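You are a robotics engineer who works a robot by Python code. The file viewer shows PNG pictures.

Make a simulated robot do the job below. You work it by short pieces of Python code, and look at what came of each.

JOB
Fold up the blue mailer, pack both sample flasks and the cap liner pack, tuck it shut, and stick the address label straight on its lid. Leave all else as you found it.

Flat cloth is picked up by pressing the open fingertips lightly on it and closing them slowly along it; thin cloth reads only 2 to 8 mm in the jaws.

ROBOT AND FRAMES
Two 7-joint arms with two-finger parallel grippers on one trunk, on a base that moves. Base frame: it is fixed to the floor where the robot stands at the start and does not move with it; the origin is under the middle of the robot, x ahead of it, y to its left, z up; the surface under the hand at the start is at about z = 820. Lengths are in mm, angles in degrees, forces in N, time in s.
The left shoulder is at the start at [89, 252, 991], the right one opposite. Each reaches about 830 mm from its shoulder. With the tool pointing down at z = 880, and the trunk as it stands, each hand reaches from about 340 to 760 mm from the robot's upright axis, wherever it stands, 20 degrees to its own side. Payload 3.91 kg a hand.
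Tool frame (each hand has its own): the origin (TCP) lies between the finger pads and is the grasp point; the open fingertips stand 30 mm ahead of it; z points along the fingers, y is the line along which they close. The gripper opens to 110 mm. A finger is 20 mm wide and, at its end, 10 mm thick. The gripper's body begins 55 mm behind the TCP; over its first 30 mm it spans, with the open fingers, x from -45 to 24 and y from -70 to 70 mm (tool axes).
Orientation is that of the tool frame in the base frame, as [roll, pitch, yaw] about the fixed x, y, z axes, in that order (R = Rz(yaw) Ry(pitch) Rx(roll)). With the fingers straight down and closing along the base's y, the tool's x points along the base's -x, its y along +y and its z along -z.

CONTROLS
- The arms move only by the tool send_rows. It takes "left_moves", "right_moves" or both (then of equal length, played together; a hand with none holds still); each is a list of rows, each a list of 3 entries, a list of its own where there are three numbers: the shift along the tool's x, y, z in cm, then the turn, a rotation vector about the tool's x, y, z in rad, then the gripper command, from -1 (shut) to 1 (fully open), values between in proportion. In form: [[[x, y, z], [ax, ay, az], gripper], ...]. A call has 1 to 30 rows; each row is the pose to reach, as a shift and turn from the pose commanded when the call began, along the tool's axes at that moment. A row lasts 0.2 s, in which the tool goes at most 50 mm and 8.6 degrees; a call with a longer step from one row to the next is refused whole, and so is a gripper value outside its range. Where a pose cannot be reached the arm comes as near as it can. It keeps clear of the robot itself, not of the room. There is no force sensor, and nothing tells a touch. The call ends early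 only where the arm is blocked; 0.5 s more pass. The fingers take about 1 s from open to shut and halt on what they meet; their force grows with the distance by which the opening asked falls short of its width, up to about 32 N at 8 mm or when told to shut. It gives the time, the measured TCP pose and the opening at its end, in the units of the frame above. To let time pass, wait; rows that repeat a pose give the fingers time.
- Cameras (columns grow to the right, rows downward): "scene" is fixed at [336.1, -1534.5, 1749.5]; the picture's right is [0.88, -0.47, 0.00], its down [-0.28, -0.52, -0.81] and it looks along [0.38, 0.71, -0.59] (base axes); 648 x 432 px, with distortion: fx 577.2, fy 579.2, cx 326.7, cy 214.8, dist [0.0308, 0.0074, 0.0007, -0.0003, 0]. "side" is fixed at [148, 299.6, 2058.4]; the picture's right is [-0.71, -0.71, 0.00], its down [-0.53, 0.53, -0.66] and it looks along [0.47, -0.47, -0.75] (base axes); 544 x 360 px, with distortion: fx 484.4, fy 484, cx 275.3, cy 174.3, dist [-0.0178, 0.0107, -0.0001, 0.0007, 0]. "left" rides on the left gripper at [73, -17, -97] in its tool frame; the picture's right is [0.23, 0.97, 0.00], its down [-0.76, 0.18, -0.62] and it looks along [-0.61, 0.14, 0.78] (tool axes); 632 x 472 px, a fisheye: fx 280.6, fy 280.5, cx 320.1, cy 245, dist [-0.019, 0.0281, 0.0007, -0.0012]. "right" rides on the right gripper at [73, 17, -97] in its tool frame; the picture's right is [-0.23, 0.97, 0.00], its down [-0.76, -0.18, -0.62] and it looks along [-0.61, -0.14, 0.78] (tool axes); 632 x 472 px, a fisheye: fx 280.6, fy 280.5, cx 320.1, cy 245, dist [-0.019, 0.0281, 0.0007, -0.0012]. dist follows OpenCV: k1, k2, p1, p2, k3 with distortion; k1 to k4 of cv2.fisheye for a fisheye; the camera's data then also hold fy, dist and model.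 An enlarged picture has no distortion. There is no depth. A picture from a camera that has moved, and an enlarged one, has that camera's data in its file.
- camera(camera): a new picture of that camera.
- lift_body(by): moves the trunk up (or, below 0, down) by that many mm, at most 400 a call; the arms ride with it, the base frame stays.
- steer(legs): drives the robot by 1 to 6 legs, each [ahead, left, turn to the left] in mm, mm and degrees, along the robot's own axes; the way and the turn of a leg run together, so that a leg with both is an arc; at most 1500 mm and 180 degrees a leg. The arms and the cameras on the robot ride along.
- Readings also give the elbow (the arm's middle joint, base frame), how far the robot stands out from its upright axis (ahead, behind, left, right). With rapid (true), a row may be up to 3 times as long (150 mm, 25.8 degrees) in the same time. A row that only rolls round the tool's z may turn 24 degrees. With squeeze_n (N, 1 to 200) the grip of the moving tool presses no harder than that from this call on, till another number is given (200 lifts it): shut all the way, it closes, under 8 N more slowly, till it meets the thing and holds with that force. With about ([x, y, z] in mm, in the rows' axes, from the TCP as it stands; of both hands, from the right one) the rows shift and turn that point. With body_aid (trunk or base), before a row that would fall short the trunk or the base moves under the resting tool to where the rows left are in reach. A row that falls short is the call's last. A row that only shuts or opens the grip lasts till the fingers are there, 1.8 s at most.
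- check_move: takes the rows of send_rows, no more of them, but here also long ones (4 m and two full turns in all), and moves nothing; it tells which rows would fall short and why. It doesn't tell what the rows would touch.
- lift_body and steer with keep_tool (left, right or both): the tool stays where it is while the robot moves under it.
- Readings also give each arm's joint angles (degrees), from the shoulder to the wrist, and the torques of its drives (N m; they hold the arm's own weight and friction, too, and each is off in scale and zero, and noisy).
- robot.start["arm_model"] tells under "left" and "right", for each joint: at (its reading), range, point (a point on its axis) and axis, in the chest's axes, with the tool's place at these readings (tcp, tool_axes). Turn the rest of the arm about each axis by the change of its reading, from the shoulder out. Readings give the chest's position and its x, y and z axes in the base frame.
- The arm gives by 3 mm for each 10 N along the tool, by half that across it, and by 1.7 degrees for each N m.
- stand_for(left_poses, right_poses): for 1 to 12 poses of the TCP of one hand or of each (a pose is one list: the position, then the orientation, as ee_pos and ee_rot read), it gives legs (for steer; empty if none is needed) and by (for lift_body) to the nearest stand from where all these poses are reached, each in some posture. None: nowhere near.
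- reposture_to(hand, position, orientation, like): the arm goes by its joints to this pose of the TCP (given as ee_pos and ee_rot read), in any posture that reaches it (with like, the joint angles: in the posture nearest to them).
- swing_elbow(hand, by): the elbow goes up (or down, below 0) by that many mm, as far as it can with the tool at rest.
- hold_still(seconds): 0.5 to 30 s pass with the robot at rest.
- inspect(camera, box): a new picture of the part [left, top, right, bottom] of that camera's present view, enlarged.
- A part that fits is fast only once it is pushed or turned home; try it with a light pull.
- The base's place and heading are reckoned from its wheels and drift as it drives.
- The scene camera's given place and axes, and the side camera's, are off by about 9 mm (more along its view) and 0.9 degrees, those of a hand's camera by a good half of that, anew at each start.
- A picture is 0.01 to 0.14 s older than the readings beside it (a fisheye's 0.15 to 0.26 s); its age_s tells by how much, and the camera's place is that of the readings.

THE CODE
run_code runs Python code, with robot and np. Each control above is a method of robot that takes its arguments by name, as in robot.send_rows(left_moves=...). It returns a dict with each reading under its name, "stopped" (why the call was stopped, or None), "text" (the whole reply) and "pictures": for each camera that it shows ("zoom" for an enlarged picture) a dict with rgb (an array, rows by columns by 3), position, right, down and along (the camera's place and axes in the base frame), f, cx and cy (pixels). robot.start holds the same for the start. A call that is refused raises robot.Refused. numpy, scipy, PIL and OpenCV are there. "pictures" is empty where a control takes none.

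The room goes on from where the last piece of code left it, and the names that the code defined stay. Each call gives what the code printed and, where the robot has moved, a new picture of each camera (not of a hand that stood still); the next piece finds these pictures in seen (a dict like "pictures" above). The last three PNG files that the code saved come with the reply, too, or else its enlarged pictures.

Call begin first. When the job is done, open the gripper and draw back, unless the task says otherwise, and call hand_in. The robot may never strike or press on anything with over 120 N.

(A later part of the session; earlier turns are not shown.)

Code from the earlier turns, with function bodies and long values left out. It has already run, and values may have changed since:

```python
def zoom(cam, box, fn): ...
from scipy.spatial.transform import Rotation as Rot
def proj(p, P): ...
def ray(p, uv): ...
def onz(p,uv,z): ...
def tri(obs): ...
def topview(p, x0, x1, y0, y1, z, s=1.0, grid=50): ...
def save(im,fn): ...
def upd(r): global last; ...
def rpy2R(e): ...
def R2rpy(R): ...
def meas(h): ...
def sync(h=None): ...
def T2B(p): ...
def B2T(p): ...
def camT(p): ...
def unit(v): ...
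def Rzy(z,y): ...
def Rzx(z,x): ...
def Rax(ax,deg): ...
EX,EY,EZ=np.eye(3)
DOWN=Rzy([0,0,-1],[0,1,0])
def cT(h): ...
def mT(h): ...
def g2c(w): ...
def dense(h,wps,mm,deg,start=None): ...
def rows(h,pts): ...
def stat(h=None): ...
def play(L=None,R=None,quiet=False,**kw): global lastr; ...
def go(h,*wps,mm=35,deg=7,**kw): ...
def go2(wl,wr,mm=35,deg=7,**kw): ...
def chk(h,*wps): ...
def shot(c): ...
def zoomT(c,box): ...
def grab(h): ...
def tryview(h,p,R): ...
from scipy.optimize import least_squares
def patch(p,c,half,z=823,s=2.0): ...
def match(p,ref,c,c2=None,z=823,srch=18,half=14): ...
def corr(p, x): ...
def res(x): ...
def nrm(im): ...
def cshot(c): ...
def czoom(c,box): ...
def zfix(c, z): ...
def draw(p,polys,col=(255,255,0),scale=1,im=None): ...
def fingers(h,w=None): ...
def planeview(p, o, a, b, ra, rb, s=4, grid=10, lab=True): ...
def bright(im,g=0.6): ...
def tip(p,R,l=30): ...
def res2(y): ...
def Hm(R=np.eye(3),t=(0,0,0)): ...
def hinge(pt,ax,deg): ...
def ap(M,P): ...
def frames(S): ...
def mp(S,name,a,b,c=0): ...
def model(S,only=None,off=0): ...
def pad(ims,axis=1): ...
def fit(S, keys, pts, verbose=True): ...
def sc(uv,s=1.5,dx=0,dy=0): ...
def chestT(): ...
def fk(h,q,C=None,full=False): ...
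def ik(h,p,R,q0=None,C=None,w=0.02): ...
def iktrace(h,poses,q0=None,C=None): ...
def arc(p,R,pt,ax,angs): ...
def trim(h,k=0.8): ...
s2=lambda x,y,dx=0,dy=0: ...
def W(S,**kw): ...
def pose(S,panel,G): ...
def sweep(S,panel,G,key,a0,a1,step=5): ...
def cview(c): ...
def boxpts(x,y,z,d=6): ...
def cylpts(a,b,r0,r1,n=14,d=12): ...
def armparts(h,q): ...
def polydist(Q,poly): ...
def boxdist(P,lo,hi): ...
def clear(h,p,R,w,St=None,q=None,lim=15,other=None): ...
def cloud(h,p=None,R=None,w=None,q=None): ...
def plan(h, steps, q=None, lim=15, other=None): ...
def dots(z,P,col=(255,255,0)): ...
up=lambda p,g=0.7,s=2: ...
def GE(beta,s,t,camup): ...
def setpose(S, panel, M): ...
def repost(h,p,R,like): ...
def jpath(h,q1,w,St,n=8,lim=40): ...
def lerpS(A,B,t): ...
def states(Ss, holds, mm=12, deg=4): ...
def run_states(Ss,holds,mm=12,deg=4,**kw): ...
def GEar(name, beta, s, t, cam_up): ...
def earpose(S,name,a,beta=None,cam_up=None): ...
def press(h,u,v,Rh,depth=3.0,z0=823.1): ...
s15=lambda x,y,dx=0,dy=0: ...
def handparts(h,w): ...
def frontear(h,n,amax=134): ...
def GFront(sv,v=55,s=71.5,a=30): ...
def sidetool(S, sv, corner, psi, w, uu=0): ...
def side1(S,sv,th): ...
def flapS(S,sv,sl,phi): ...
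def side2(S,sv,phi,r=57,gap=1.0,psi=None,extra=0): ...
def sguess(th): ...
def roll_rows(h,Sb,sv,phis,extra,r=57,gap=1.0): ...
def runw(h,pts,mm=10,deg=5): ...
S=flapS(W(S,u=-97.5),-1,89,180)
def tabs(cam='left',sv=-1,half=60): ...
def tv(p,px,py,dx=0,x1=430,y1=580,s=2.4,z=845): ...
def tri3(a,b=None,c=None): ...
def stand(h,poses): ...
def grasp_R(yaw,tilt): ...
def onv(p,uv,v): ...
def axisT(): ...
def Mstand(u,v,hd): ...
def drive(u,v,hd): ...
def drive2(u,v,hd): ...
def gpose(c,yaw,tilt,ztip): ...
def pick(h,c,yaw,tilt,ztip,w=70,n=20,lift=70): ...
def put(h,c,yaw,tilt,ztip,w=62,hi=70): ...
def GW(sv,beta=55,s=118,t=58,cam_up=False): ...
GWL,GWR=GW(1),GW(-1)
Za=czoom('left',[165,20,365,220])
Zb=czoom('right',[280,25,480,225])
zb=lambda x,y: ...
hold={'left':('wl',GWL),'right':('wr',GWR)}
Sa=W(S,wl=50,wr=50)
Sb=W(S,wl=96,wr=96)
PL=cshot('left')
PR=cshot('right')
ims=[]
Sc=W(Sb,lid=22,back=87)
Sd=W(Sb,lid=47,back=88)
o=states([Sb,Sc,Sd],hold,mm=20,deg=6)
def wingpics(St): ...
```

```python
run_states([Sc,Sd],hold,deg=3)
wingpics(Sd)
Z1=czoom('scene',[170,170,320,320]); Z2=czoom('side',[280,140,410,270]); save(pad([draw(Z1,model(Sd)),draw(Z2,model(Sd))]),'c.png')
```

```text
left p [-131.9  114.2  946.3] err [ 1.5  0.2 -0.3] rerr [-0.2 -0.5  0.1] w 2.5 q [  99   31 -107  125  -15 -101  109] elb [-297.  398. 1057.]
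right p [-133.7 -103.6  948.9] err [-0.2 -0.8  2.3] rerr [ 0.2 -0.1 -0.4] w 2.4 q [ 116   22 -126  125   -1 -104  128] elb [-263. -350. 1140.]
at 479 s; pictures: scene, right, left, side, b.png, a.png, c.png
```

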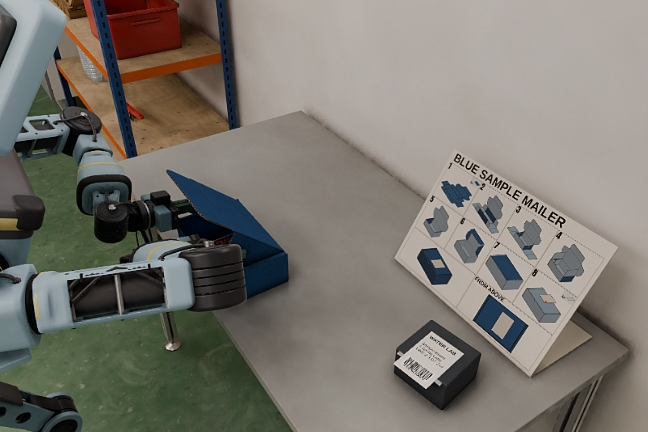

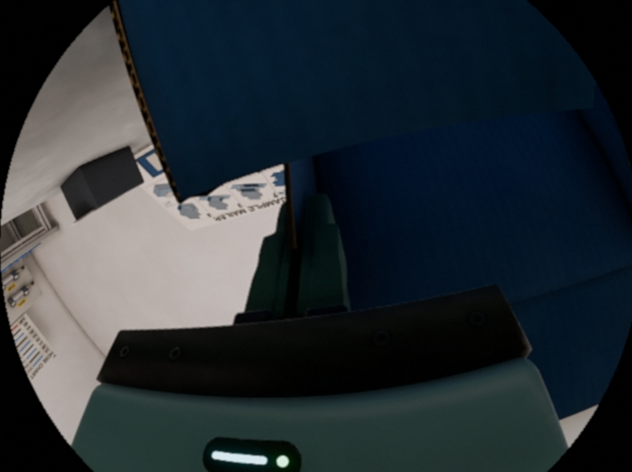

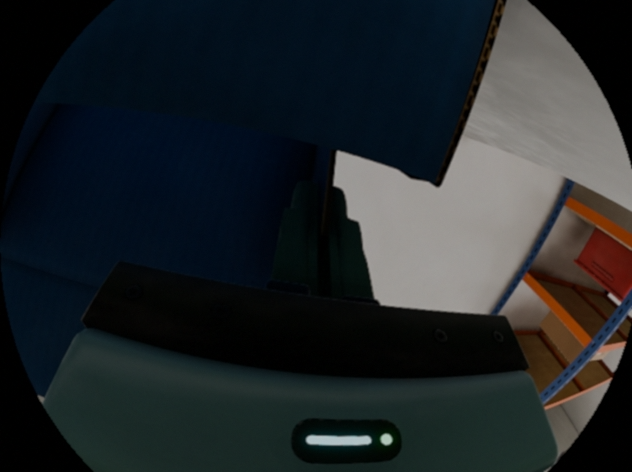

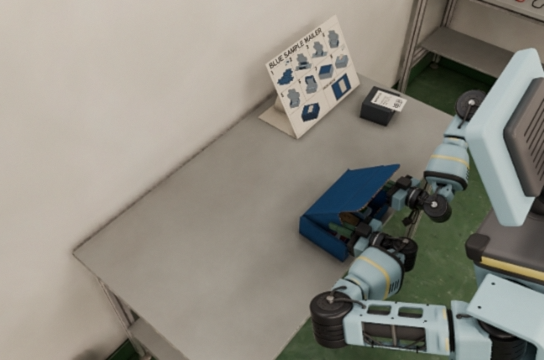

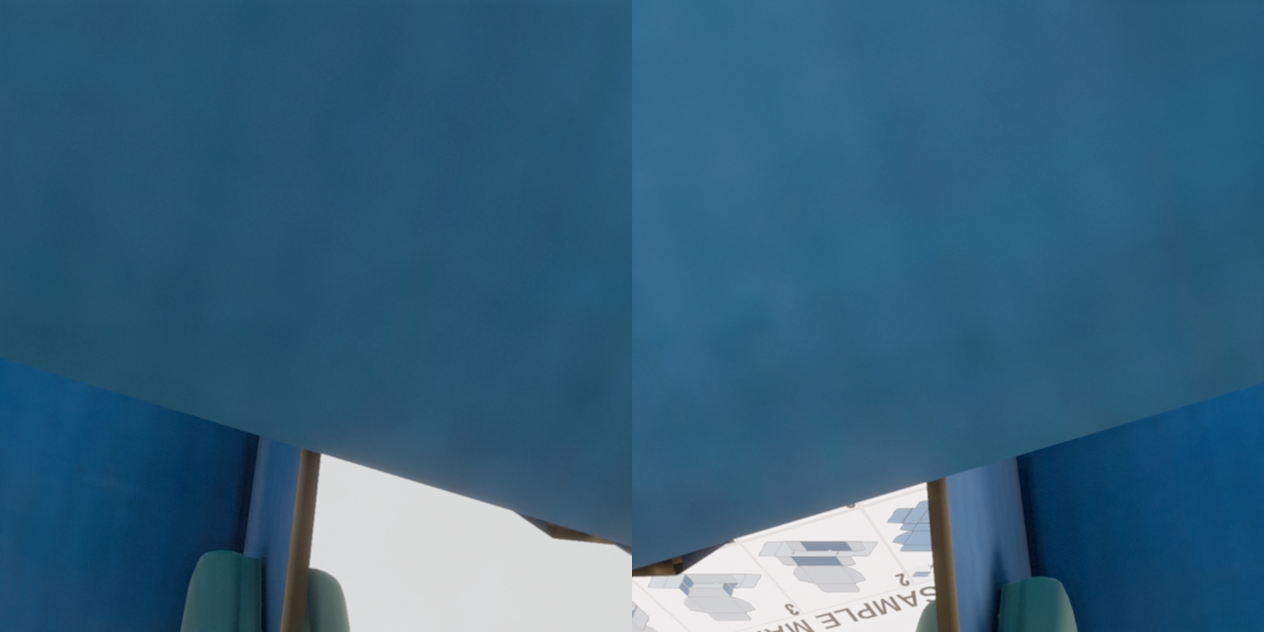

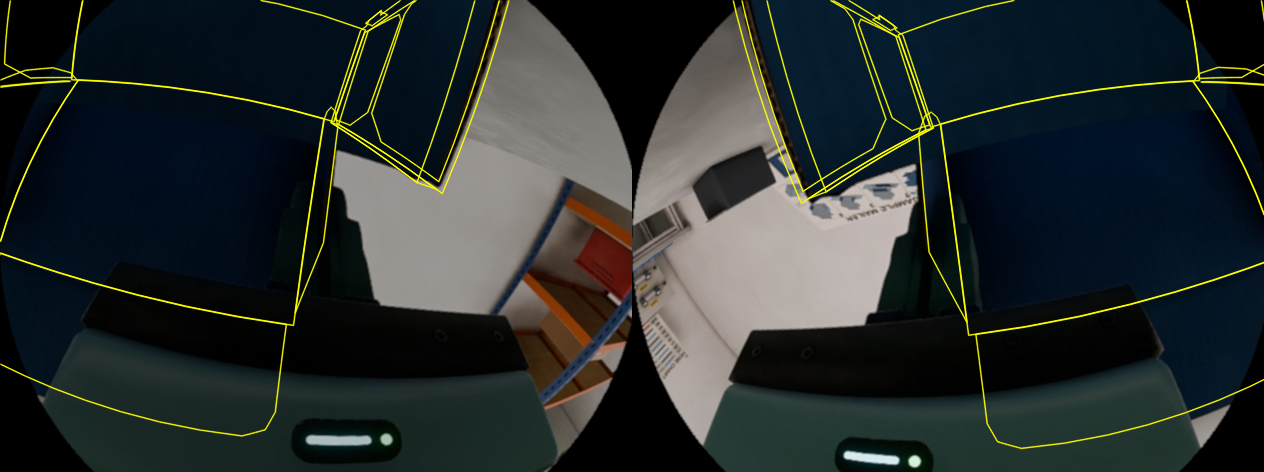

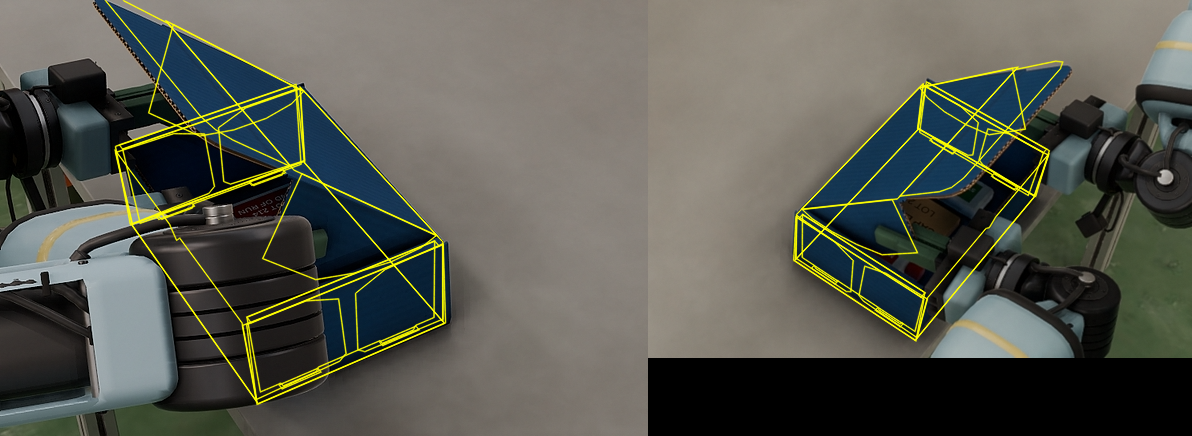

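```python
go('left',(None,None,0),squeeze_n=200,quiet=True)
S=W(Sd,wr=89)
def GT(sv,rho=48,ov=21,beta=-10):
    b=np.radians(beta); z=np.array([-np.sin(b),-sv*np.cos(b),0]); xx=np.array([np.cos(b),-sv*np.sin(b),0])
    tipc=np.array([323+rho,sv*(110-ov),0]); return Hm(Rzx(z,xx),tipc-30*z)
GTR=GT(-1)
St=[S,W(S,tuck=50,wl=89),W(S,tuck=103,wl=89),W(S,tuck=103,lid=59,back=89,wl=89),W(S,tuck=103,lid=66,back=89,wl=89)]
p,R=pose(S,'tuck',GTR); p0,R0=cT('right')
way=[(p0-R0[:,2]*75,R0,22),(p0-R0[:,2]*75+[0,-90,30],Rax(EZ,30)@R0),(p-R[:,2]*70+[-40,0,0],R,36),(p-R[:,2]*45,R)]
pts=dense('right',way,40,20)
q=plan('right',[(a,b,30,S) for a,b,c_ in pts],other=cloud('left'),lim=12)
plan('right',[(*pose(s,'tuck',GTR),3,s) for s in St],q=q,lim=12)
for s in St: print(ap(np.linalg.inv(frames(s)['base']),mp(s,'tuck',399,0)))
chk('right',*way)
```

```text
[-170 -101  953] q [ 115   21 -126  131   -2 -111  128]  fingers/wr:5
[-207  -98  960] q [  91   29 -105  137  -22 -114  101]  
[-207 -128  970] q [  95   42 -108  143  -24  -98  102] e 2 
[-207 -158  980] q [  98   56 -112  143  -31  -75  105] e 17 
[-207 -188  990] q [ 104   72 -113  143  -34  -47  110] e 13 
[-204 -187  997] q [ 117   76 -115  143   -7  -32  110] e 6 
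[-200 -186 1004] q [ 135   76 -127  139   23  -17  104]  
[-197 -186 1010] q [ 119   77 -106  131  104  -17   39]  
[-194 -185 1017] q [108  75 -93 122 141 -29  19]  
[-190 -184 1024] q [103  71 -89 113 159 -42  16]  
[-187 -183 1031] q [ 84  65 -69 106 163 -54  28]  
[-183 -182 1038] q [ 68  57 -49 100 163 -64  43]  
[-165 -170 1040] q [ 70  53 -50  96 161 -64  45]  
[-146 -157 1041] q [ 73  50 -52  92 160 -64  46]  
[-152 -113 1047] q [ 74  46 -53  96 158 -58  48]  fingers/tuck:-0
[-164 -113 1013] q [ 69  44 -47  96 144 -64   6]  fingers/tuck:-0
[-144 -113  980] q [ 65  40 -41  94 129 -65 -40]  fingers/tuck:-0 fingers/wr:-0
[-159 -113  948] q [ 59  41 -39  97 125 -62 -54]  fingers/tuck:-0 fingers/wr:-0
[-164 -113  929] q [ 56  40 -38  97 124 -61 -62]  fingers/front:11 fingers/tuck:-0 fingers/wr:-0 fingers/sr:11 fingers/r1r:10 fingers/r2r:10
[-81.8   0.  248.6]
[-103.8    0.   188.3]
[-68.3   0.  130.4]
[-76.6   0.   94.9]
[-77.    0.   75.3]
right right hand would fall short: row 2, 3, 4, 5 (row 2: joint 4 at its end (1 is at the shoulder); short by 59.0 mm and 18.0 degrees; another posture of the arm reaches the last pose; with body_aid the robot looks for a place from which the rows are in reach)
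at 480 s; pictures: scene, side
```

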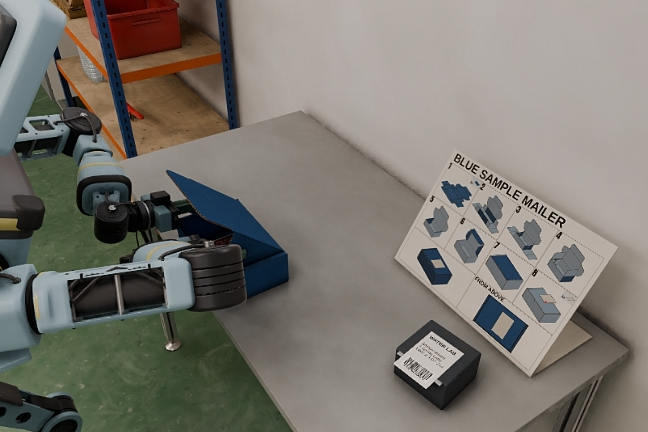

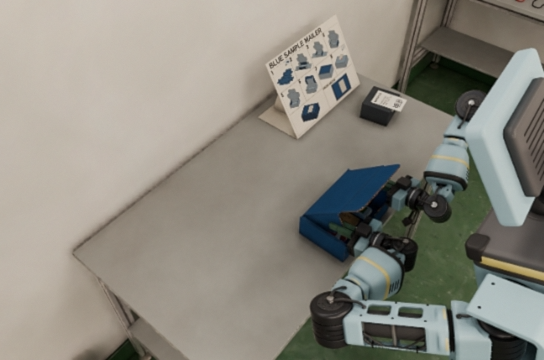

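```python
for beta in(-5,):
    GTR=GT(-1,rho=49,beta=beta); p,R=pose(S,'tuck',GTR)
    R1=Rax(EZ,45)@Rax(EY,30)@R0
    way=[(p0-R0[:,2]*56,R0,22),([-180,-140,965],Rax(EZ,15)@Rax(EY,12)@R0),([-160,-210,985],R1),([-150,-215,1030],Rax(EX,-30)@R,36),(p-R[:,2]*45,R)]
    pts=dense('right',way,40,20)
    q=plan('right',[(a,b,30,S) for a,b,c_ in pts],other=cloud('left'),lim=12)
    plan('right',[(*pose(s,'tuck',GTR),3,s) for s in St],q=q,lim=12)
    chk('right',*way,*[pose(s,'tuck',GTR) for s in St])
```

```text
[-161 -101  952] q [ 116   21 -126  130   -2 -109  128]  fingers/wr:5
[-188  -99  956] q [ 106   25 -118  134  -10 -114  117]  fingers/wr:11
[-184 -120  961] q [ 111   34 -119  139   -6 -100  115]  fingers/wr:10
[-180 -140  965] q [ 117   44 -120  142   -2  -83  111]  fingers/wr:10
[-170 -175  975] q [ 131   59 -126  140   11  -50   93]  
[-160 -210  985] q [ 155   61 -146  131   44  -22   60]  
[-158 -211  992] q [ 156   60 -143  126   85  -22   39]  
[-157 -212 1000] q [ 150   62 -133  120  112  -32   29]  
[-155 -212 1008] q [ 145   62 -128  113  130  -40   29]  
[-153 -213 1015] q [ 141   61 -125  107  144  -47   32]  
[-152 -214 1022] q [ 138   61 -123  102  156  -52   37]  
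[-150 -215 1030] q [ 131   62 -117   98  163  -57   47]  
[-151 -187 1038] q [102  62 -85  98 163 -57  46]  
[-152 -158 1046] q [ 78  55 -59  97 163 -57  45]  
[-154 -113 1049] q [ 80  51 -61 100 161 -51  47]  fingers/tuck:-0
[-168 -113 1012] q [ 70  49 -52 101 148 -55   2]  fingers/tuck:-0
[-146 -113  977] q [ 64  43 -44  95 136 -59 -46]  fingers/tuck:-0 fingers/wr:0
[-161 -113  944] q [ 58  42 -41  97 133 -58 -61]  fingers/tuck:-0 fingers/wr:0
[-164 -113  926] q [ 56  41 -40  96 131 -58 -69]  fingers/front:10 fingers/tuck:-0 fingers/fr:10 fingers/wr:0 fingers/sr:7 fingers/r1r:6 fingers/r2r:6
right every row is in reach
at 480 s; pictures: scene, side
```

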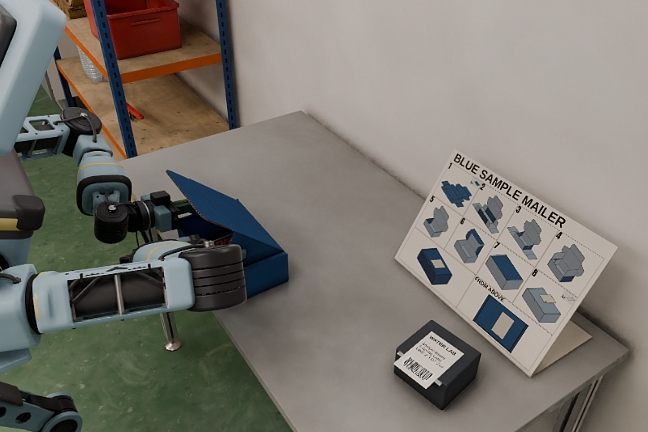

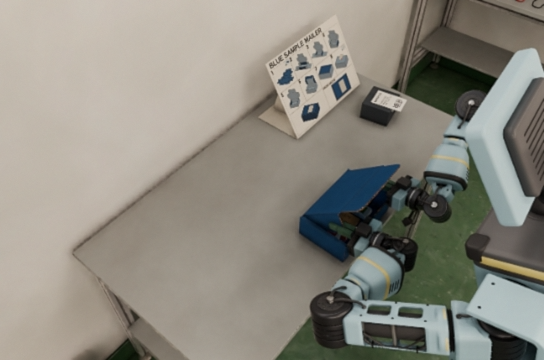

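```python
go('right',(None,None,22),squeeze_n=200)
go('right',*way,mm=25,deg=6); trim('right')
PR=cshot('right'); Z1=czoom('scene',[140,150,320,320]); Z2=czoom('side',[280,130,430,270]); save(pad([draw(PR,model(S)),draw(Z1,model(S)),draw(Z2,model(S))]),'c.png')
```

```text
right p [-133.2 -103.1  946.5] err [ 0.2 -0.2 -0.1] rerr [-0.2 -0.1  0.2] w 21.7 q [ 116   22 -126  125   -2 -104  128] elb [-264. -351. 1139.]
right p [-151.4 -156.3 1047. ] err [0.3 1.8 0.6] rerr [0.2 0.  0.2] w 35.6 q [ 80  56 -62  98 165 -57  43] elb [-402. -509. 1039.]
at 489 s; pictures: scene, right, side, c.png
```

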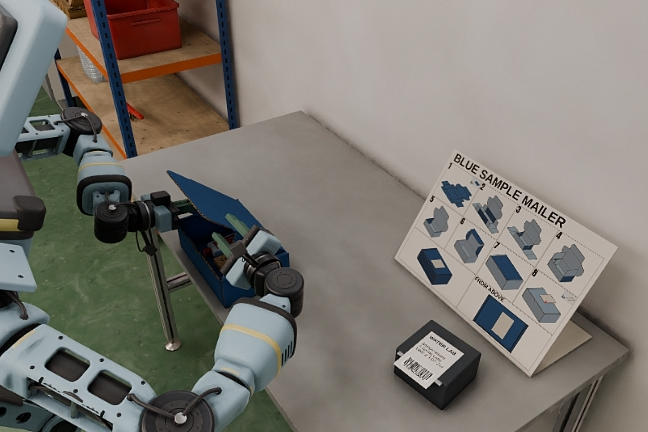

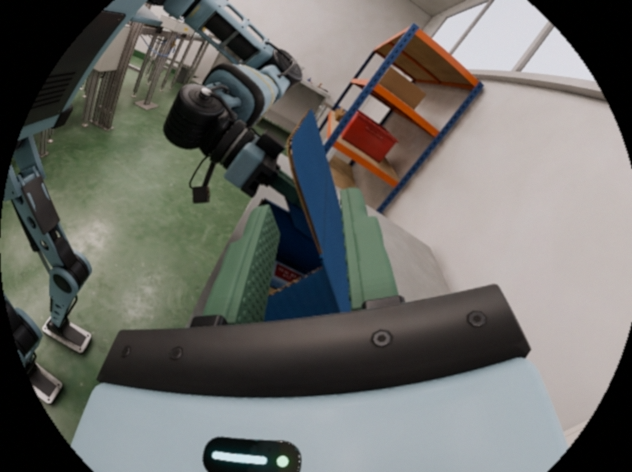

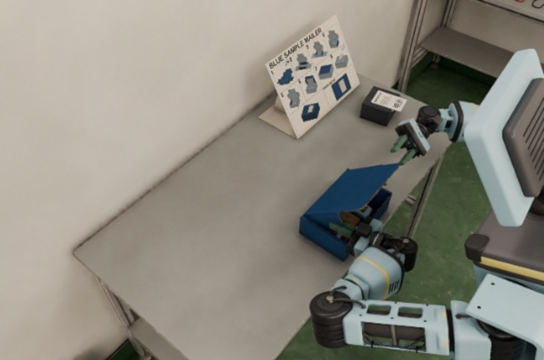

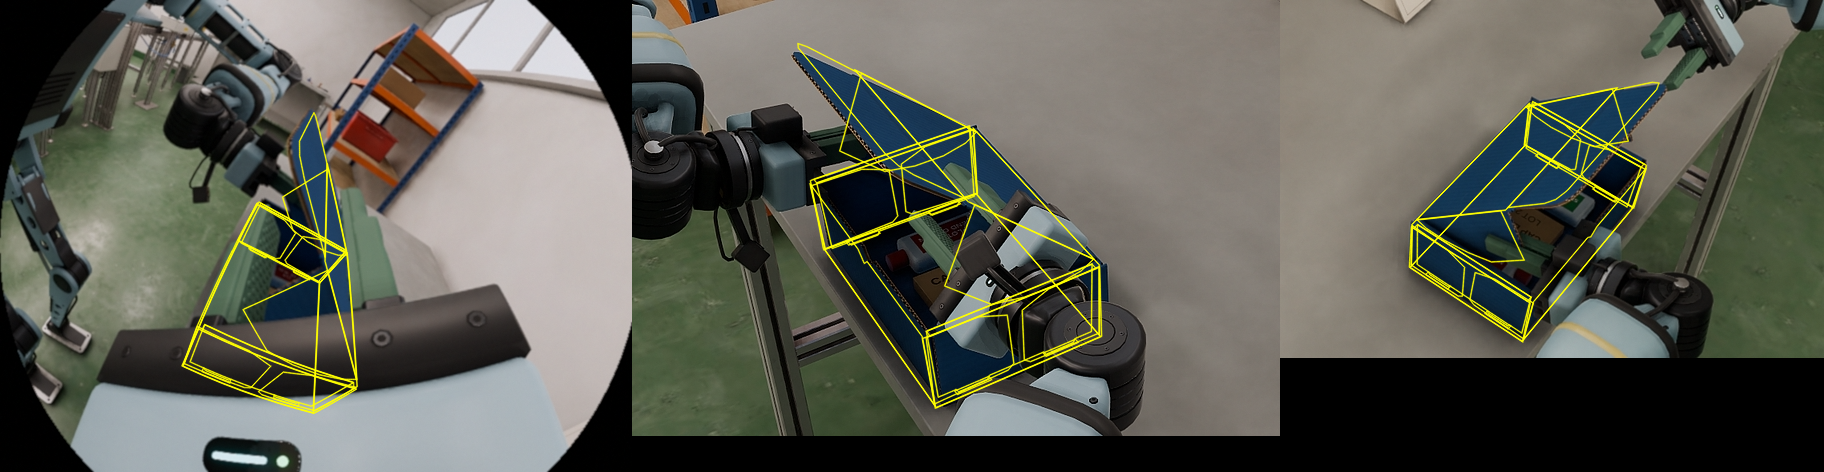

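```python
Z1=czoom('scene',[160,160,310,315]); Z2=czoom('side',[290,135,430,265]); Z3=czoom('right',[220,100,400,330])
save(pad([draw(Z1,fingers('right')+fingers('left'),im=up(Z1,0.65,2),scale=2)]),'a.png')
save(pad([draw(Z2,fingers('right')+fingers('left'),im=up(Z2,0.65,2),scale=2)]),'b.png')
save(draw(Z3,model(S,only=['tuck','lid','wr','front']),im=bright(Z3['rgb'],0.7)),'c.png')
```

```text
at 489 s; pictures: a.png, b.png, c.png
```

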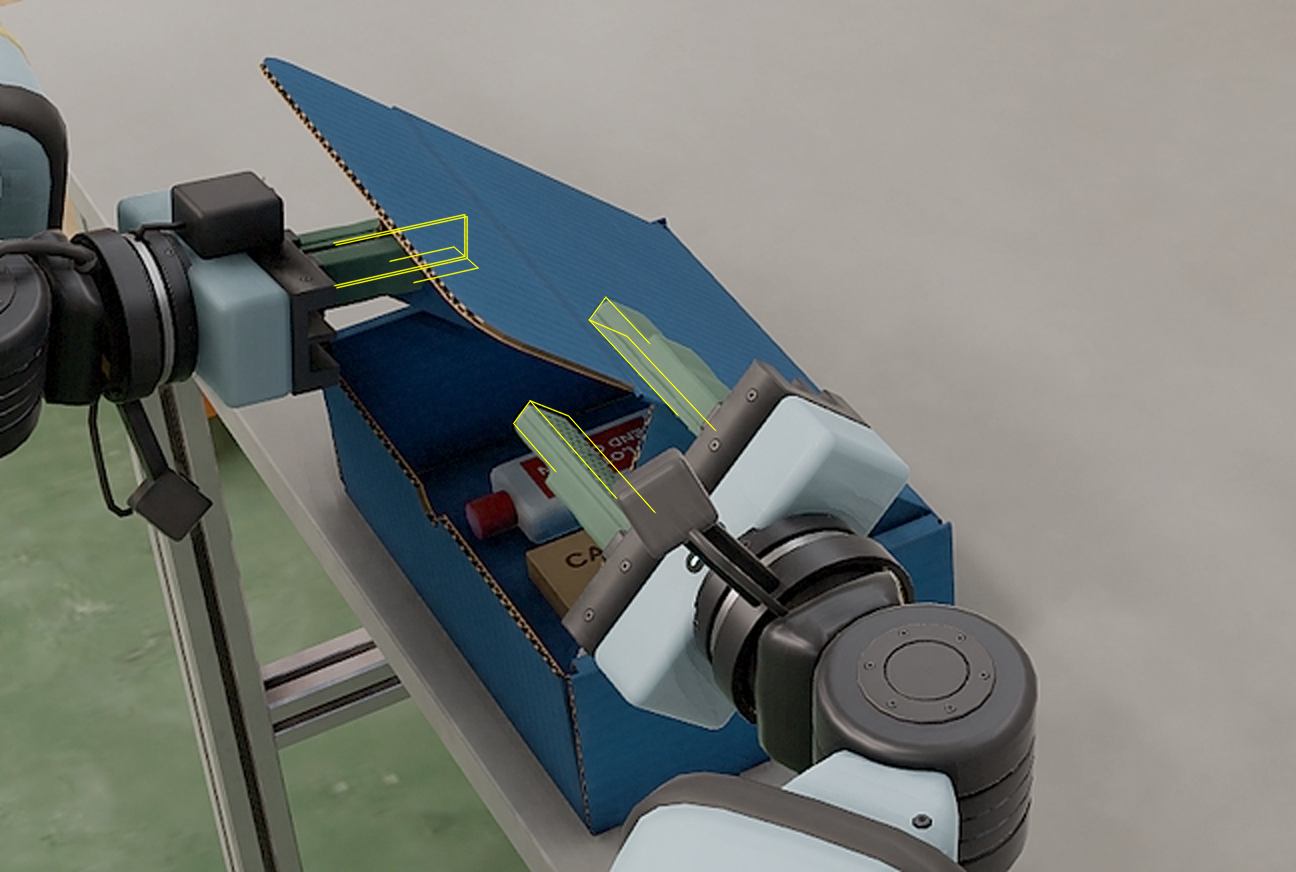

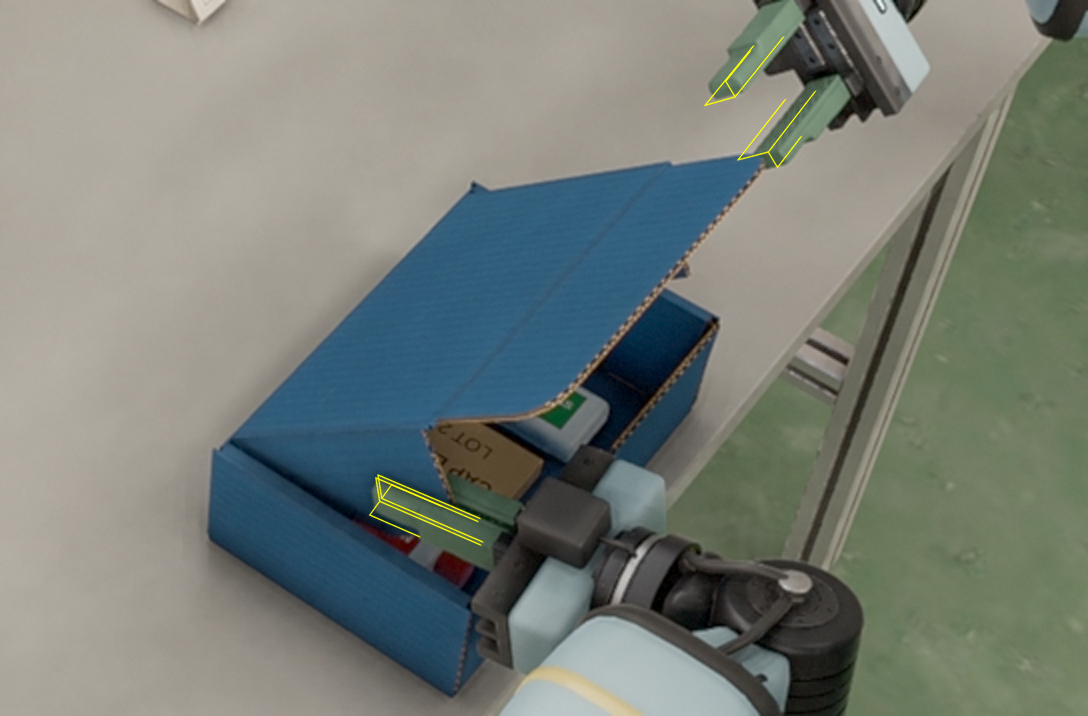

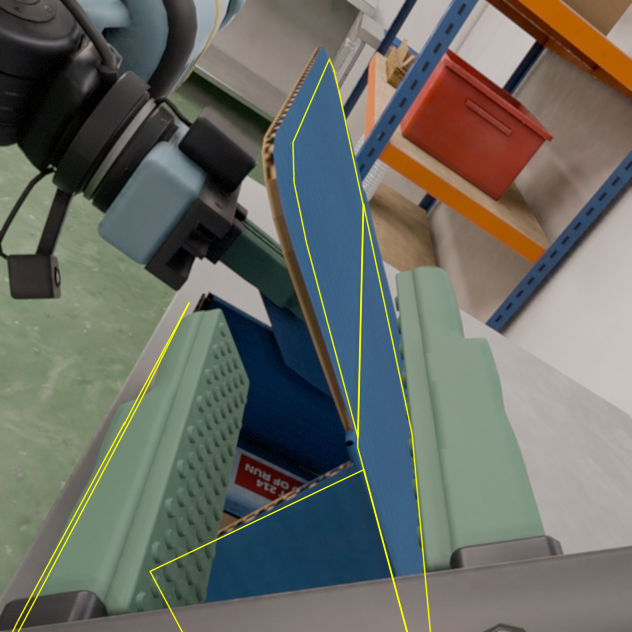

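```python
pts=[(Z1,s2(594,834),'base',(-82.5,-127,-1.5)),(Z1,s2(572,678),'sr',(-82.5,-208,-1.5)),(Z1,s2(951,524),'sr',(82.5,-208,-1.5)),(Z1,s2(665,219),'sl',(82.5,208,0)),(Z1,s2(396,107),'lid',(323,114.5,-1.5)),(Z1,s2(634,391),'tuck',(323,-110,0)),(Z1,s2(444,519),'front',(-164.5,-10,0)),(Z1,s2(484,326),'tuck',(399,-91,0)),
(Z2,s2(209,539),'base',(82.5,127,-1.5)),(Z2,s2(454,696),'base',(-82.5,127,-1.5)),(Z2,s2(214,449),'sl',(82.5,208,-1.5)),(Z2,s2(473,183),'sr',(82.5,-208,0)),(Z2,s2(718,320),'sr',(-82.5,-208,0)),(Z2,s2(670,162),'lid',(323,-114.5,-1.5)),(Z2,s2(438,424),'tuck',(323,110,0)),(Z2,s2(558,400),'tuck',(399,91,0)),
(Z3,(352,430),'tuck',(323,-110,0)),(Z3,(267,150),'tuck',(399,-91,0)),(Z3,(319,49),'tuck',(399,91,0))]
fit(S,['u','v','yaw','back','lid','tuck','front'],pts)
p,R=pose(S,'tuck',GTR); go('right',(p-R[:,2]*45,R),(p,R),mm=12)
go('right',(None,None,0))
PR=cshot('right'); save(draw(PR,model(S)),'c.png')
```

```text
{'u': -89.0, 'v': 1.3, 'yaw': 0.2, 'back': 92.2, 'lid': 43.6, 'tuck': 1.1, 'front': 89.0} res [ -0.5   5.6   0.8   6.2   0.7   5.   -1.4   1.8   0.3  -1.6   2.6  -0.1  -0.2  -0.7 -12.1 -13.2  -1.8   1.4  -2.3   2.8  -2.2   2.8  -1.3   0.4  -1.3  -0.
  -3.3  -1.7  -3.3  -2.6   2.   -6.8  -6.2  15.9   0.2  -1.8  -3.8  11. ]
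right p [-156.6 -117.2 1046.7] err [1.6 0.7 0.2] rerr [-0.  -0.  -0.1] w 35.6 q [ 74  50 -53 101 154 -53  49] elb [-392. -487. 1011.]
right p [-156.6 -117.5 1046.5] err [1.5 0.4 0. ] rerr [-0. -0. -0.] w 2.0 q [ 74  50 -53 101 155 -53  49] elb [-392. -487. 1011.]
at 491 s; pictures: scene, right, side, c.png
```

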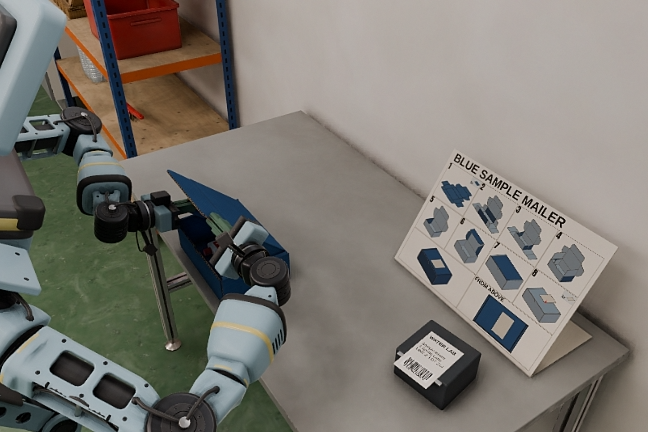

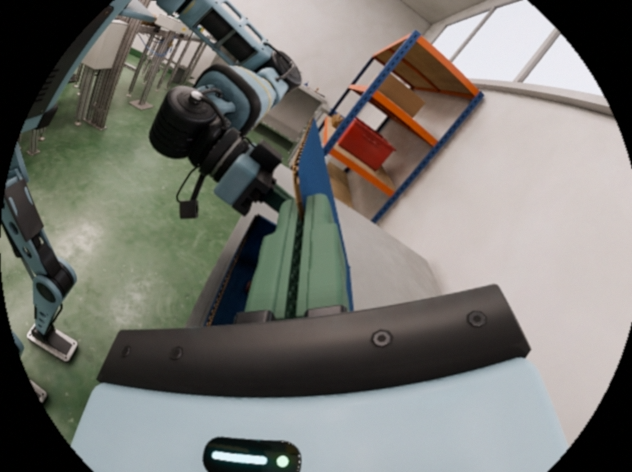

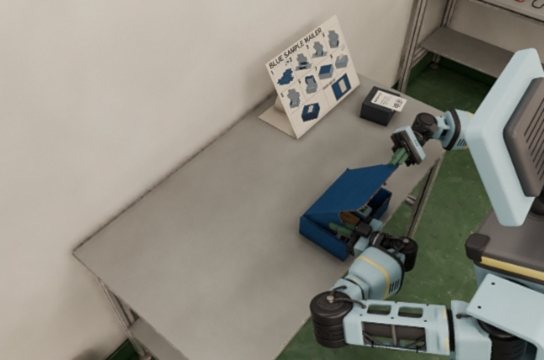

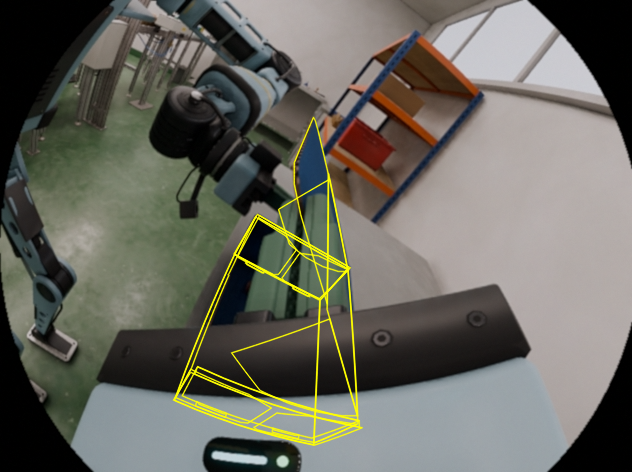

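```python
go('left',(None,None,22))
p0,R0=cT('left'); S['wl']=89
ROB=Rax(EX,-55)@Rax(EZ,-90)@DOWN
way=[(p0-R0[:,2]*56,R0,22),([-180,150,965],Rax(EZ,-15)@Rax(EY,12)@R0),([-160,220,985],Rax(EZ,-45)@Rax(EY,30)@R0),([-150,235,975],Rax(EZ,45)@Rax(EY,0)@Rax(EZ,-45)@Rax(EX,-50)@Rax(EZ,-45)@DOWN,110),([-145,225,965],ROB)]
pts=dense('left',way,40,20)
q=plan('left',[(a,b,30,S) for a,b,c_ in pts],other=cloud('right'),lim=12); chk('left',*way)
```

```text
left p [-132.8  113.1  946.8] err [ 0.7 -0.9  0.2] rerr [ 0.1 -0.4  0. ] w 22.2 q [  99   30 -107  125  -15 -101  108] elb [-296.  402. 1053.]
[-161  112  952] q [  98   30 -108  130  -16 -106  108]  fingers/wl:9
[-188  111  956] q [  97   29 -109  134  -17 -111  107]  fingers/wl:12
[-184  130  961] q [ 101   39 -109  139  -11  -98  105]  fingers/wl:7
[-180  150  965] q [ 106   49 -109  142   -3  -82  101]  fingers/wl:9
[-170  185  975] q [ 118   64 -111  140   16  -52   83]  
[-160  220  985] q [ 131   70 -117  131   58  -32   39]  
[-155  228  980] q [ 121   70 -104  117  109  -38   -6]  
[-150  235  975] q [114  64 -97 101 135 -57 -26]  
[-148  232  972] q [111  64 -94 101 135 -56 -42]  
[-147  228  968] q [107  64 -91 100 135 -56 -58]  
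[-145  225  965] q [104  63 -88  99 136 -56 -74]  
left every row is in reach
at 492 s; pictures: scene, left, side
```

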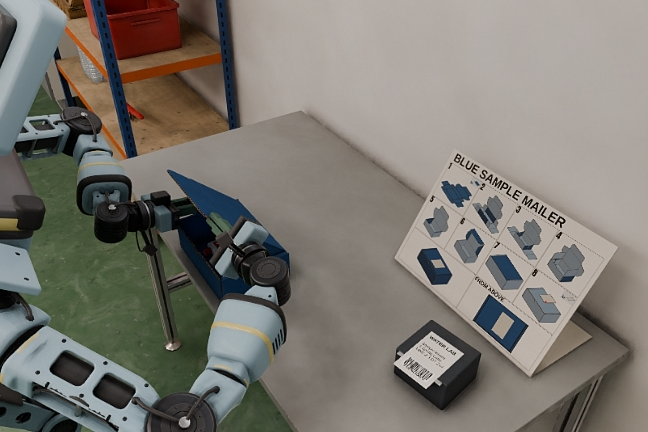

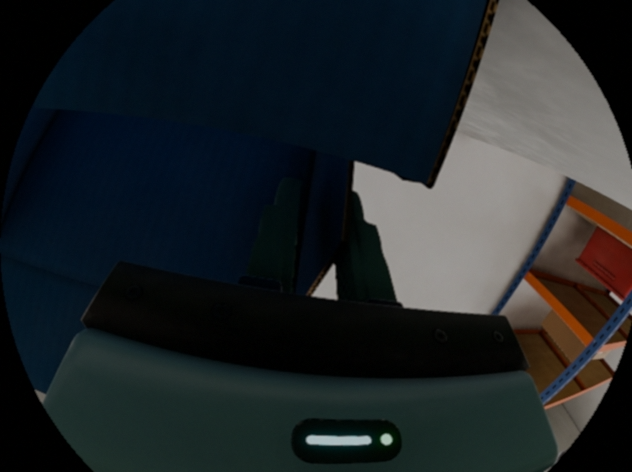

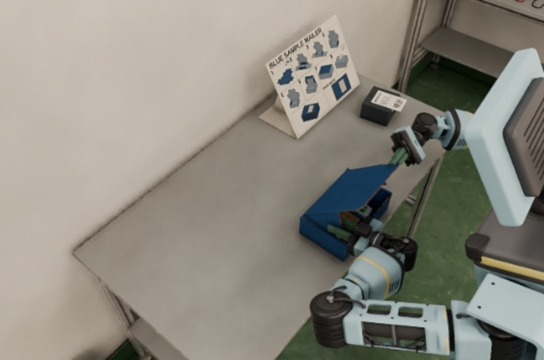

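```python
go('left',*way,mm=25,deg=6)
PL=cshot('left'); Z1=czoom('scene',[150,160,310,315]); Z2=czoom('side',[280,135,430,270]); save(pad([draw(PL,model(S),im=bright(PL['rgb'],.7)),bright(Z1['rgb'],.7),bright(Z2['rgb'],.7)]),'c.png')
```

```text
left p [-143.9  224.9  963.2] err [ 1.1 -0.1 -1.8] rerr [ 0.1 -0.5 -0.2] w 110.1 q [111  62 -98  99 141 -53 -78] elb [-403.  540. 1136.]
at 498 s; pictures: scene, left, side, c.png
```

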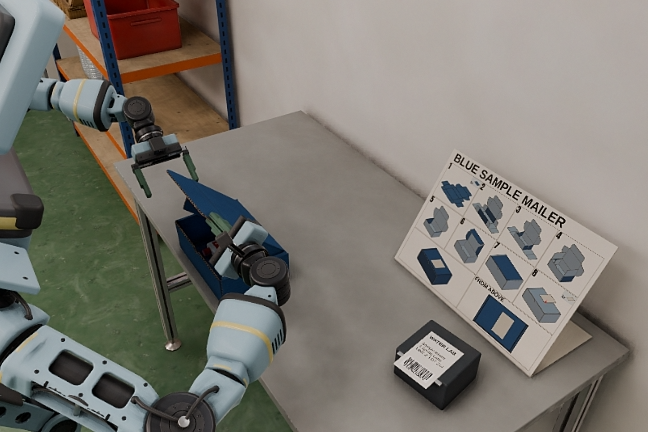

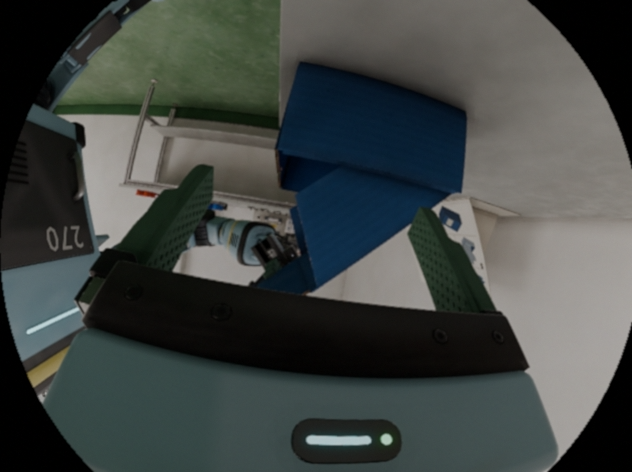

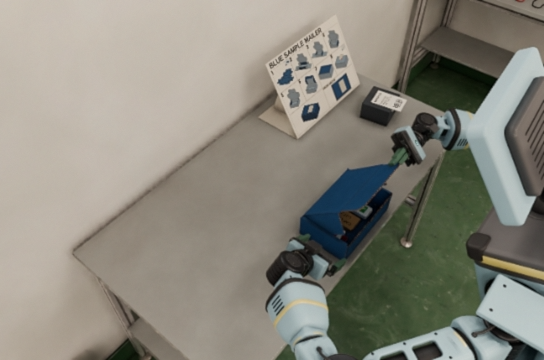

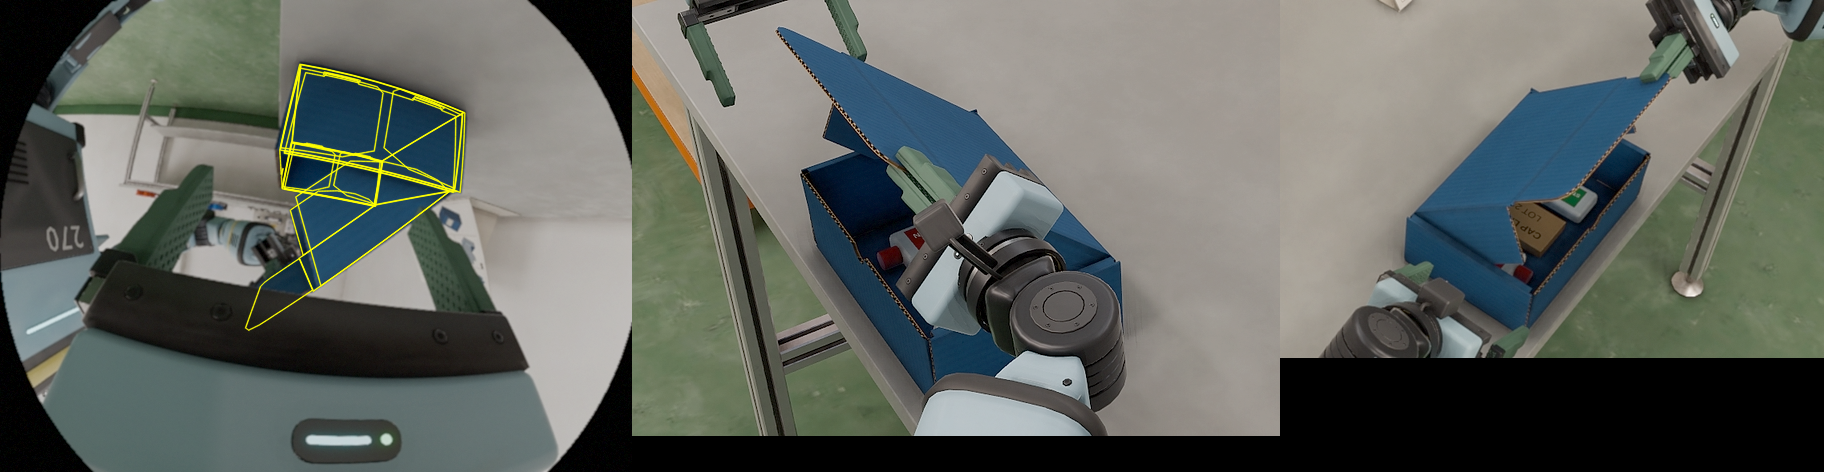

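```python
hold={'right':('tuck',GTR)}
S.update(back=91,lid=44.8,u=-90.5); print(pose(S,'tuck',GTR)[0]-cT('right')[0])
Se=W(S,tuck=90,lid=48)
run_states([S,Se],hold,deg=4)
def sideview(St,box=[230,50,480,300]):
    Z=czoom('left',box); return Z,draw(Z,model(St,only=['tuck','lid','front','sl','back']),im=bright(Z['rgb'],.7))
Z,a=sideview(Se); Z1=czoom('scene',[150,170,310,325]); save(pad([a,draw(Z1,model(Se,only=['tuck','lid','front','sr']),im=bright(Z1['rgb'],.7))]),'c.png')
```

```text
[0.2 0.  0. ]
right p [-160.6 -119.7  971.5] err [-0.2 -1.8 -1.8] rerr [ 0.2  0.5 -0. ] w 2.1 q [ 55  37 -30  97 126 -66 -31] elb [-425. -439.  925.]
at 503 s; pictures: scene, right, side, c.png
```

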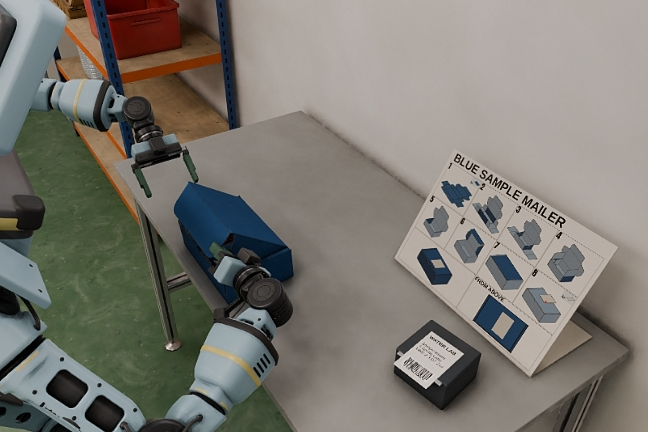

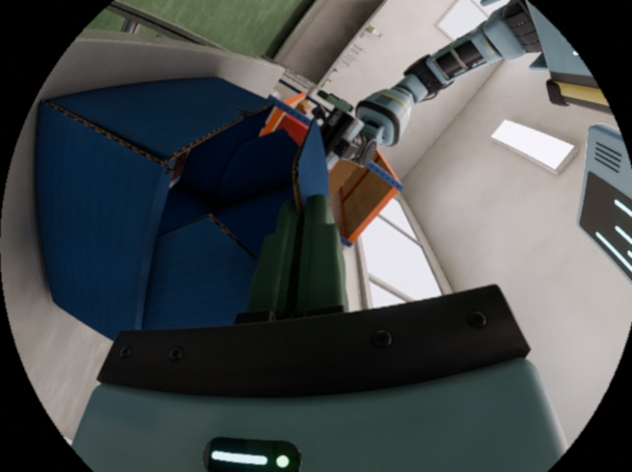

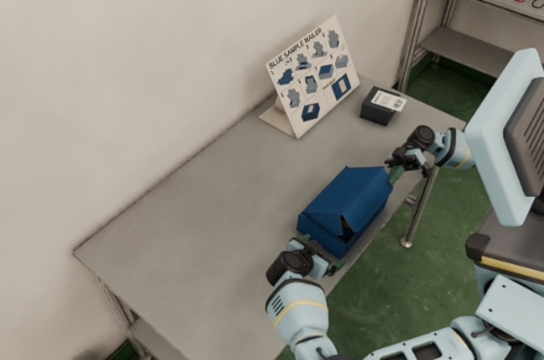

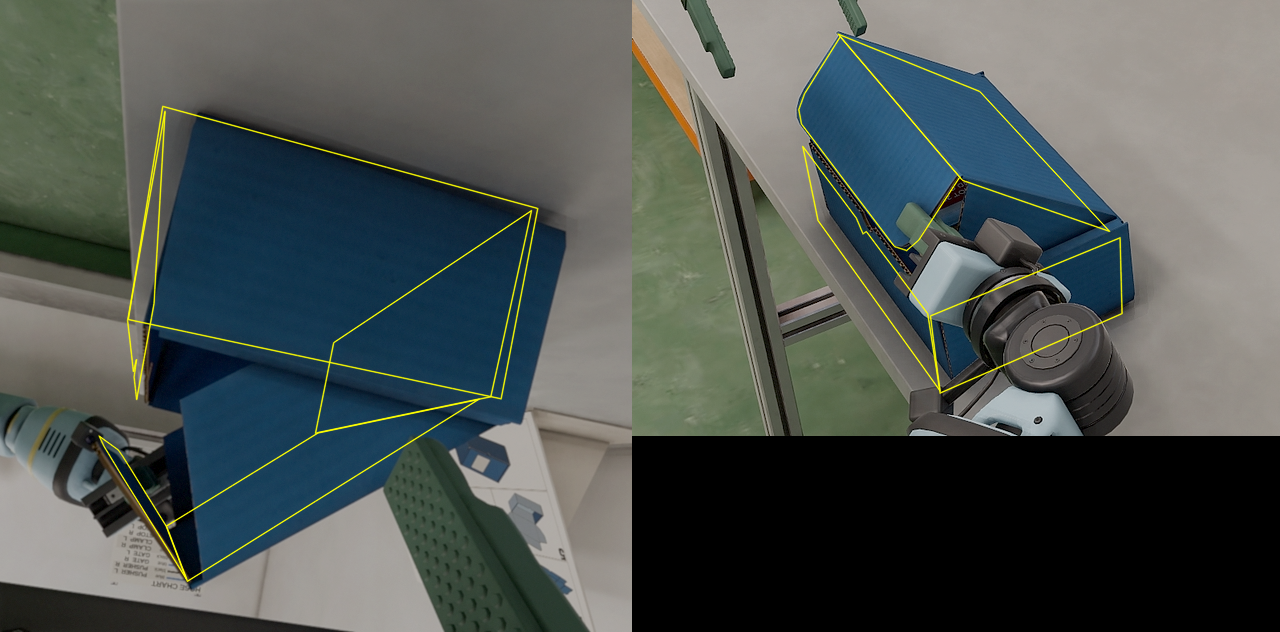

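```python
Sf=dict(Se)
zz=lambda x,y:(x-632,y)
pts=[(Z,(193,124),'base',(-82.5,127,-1.5)),(Z,(565,232),'base',(82.5,127,-1.5)),(Z,(527,421),'sl',(82.5,208,-1.5)),(Z,(151,326),'sl',(-82.5,208,-1.5)),(Z,(181,399),'wl',(290,188,-1.5)),(Z,(190,585),'lid',(323,114.5,-1.5)),(Z,(97,440),'tuck',(399,91,0)),
(Z1,zz(1135,298),'base',(82.5,-127,-1.5)),(Z1,zz(1128,224),'sr',(82.5,-208,-1.5)),(Z1,zz(983,72),'sl',(82.5,208,0)),(Z1,zz(838,33),'lid',(323,114.5,-1.5)),(Z1,zz(963,178),'lid',(323,-114.5,-1.5)),(Z1,zz(809,142),'front',(-164.5,123,0))]
fit(Sf,['u','v','z','yaw','pitch','roll','lid','tuck'],pts)
print(mp(Sf,'base',-82,127,-1.5),mp(Sf,'base',82,127,-1.5),mp(Sf,'base',-82,-127,-1.5),mp(Sf,'base',82,-127,-1.5))
```

```text
{'u': -77.6, 'v': 2.9, 'z': 828.2, 'yaw': 0.4, 'pitch': -2.5, 'roll': -0.0, 'lid': 50.0, 'tuck': 83.8} res [  0.9 -10.3  -0.7  -0.3  -7.6   0.9  -1.6   0.7   0.1  -2.3   0.6   0.3  -0.5  -1.   -0.1   1.1   1.4  -0.   -0.6  -1.9   0.8  -2.3   1.1  -2.    2.2  -3. ]
[-160.3  129.3  823.1] [  3.5 130.5 830.3] [-158.6 -124.7  823.1] [   5.3 -123.5  830.3]
at 503 s; pictures: none, as the robot has not moved
```

```python
GTR2=np.linalg.inv(frames(Sf)['tuck'])@Hm(*mT('right')[::-1]); print(GTR2.round(2)); print(GTR.round(2))
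def solveS(S0,keys,panel,M):
    def f(y):
        F_=frames(W(S0,**dict(zip(keys,y))))[panel]; return np.concatenate([F_[:3,:3]@[323,0,0]+F_[:3,3]-ap(M,[323,0,0]),50*Rot.from_matrix(F_[:3,:3]@M[:3,:3].T).as_rotvec()])
    s=least_squares(f,[S0[k] for k in keys]); print(dict(zip(keys,s.x.round(1))),s.fun.round(1)); return W(S0,**dict(zip(keys,s.x)))
Mt=Hm(*cT('right')[::-1])@np.linalg.inv(GTR)
Sg=solveS(W(Sf,z=821.5,pitch=0,roll=0,back=90),['u','v','yaw','lid','tuck'],'tuck',Mt)
TIP=np.array([[x_,y_,30] for x_ in(-9.5,9.5) for y_ in(-9.5,9.5)])
def touch(St,panel,a,b,R,depth=0):
    M=frames(St)[panel]; n=M[:3,2]; c=ap(M,[a,b,-1.5+depth]); P=TIP@R.T; d=P@n
    sup=P[d>d.max()-0.5].mean(0); return c-sup,R
RA=Rax(EX,-15)@DOWN
pA,_=touch(Sf,'lid',164+20,60,RA); pB,_=touch(Sg,'lid',164+20,60,RA)
way=[([-120,260,1010],Rax(EZ,45)@ROB,0),([-40,200,1040],RA),(pA+[8,10,70],RA),(pA+[8,0,14],RA)]
pts=dense('left',way,60,30)
q=plan('left',[(a,b,0,Sf) for a,b,c_ in pts]+[(pA,RA,0,Sf),(pB,RA,0,Sg)],other=cloud('right'),lim=20); chk('left',*way)
```

```text
[[   1.     0.     0.1  372.3]
 [  -0.1    0.     1.  -122. ]
 [   0.    -1.     0.     1.4]
 [   0.     0.     0.     1. ]]
[[   1.     0.     0.1  369.4]
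 [  -0.1    0.     1.  -118.9]
 [   0.    -1.     0.     0. ]
 [   0.     0.     0.     1. ]]
{'u': np.float64(-91.9), 'v': np.float64(1.3), 'yaw': np.float64(0.2), 'lid': np.float64(49.0), 'tuck': np.float64(90.0)} [ 0.  0. -0. -0. -0. -0.]
[-132  243  988] q [ 118   70 -103  110  128  -35  -51]  
[-120  260 1010] q [ 120   75 -101  120   87  -29    1]  
[ -93  240 1020] q [ 127   62 -102  112   90  -47   22]  
[ -67  220 1030] q [ 130   49 -102   97  102  -64   32]  
[ -40  200 1040] q [ 130   34 -102   74  114  -81   38]  
[ -26  157 1036] q [ 129   28 -101   69  114  -80   39]  
[ -13  115 1032] q [ 127   20 -101   62  115  -80   40]  
[   1   72 1029] q [ 126   12 -101   53  115  -80   39]  
[  1  62 973] q [ 121   11 -102   53  113  -75   39]  fingers/lid:16
[ -7  62 959] q [ 121   12 -103   57  112  -73   40]  fingers/back:11 fingers/lid:-0
[-15  60 950] q [ 120   13 -104   60  112  -71   42]  fingers/back:13 fingers/lid:-0
left every row is in reach
at 503 s; pictures: scene, side
```

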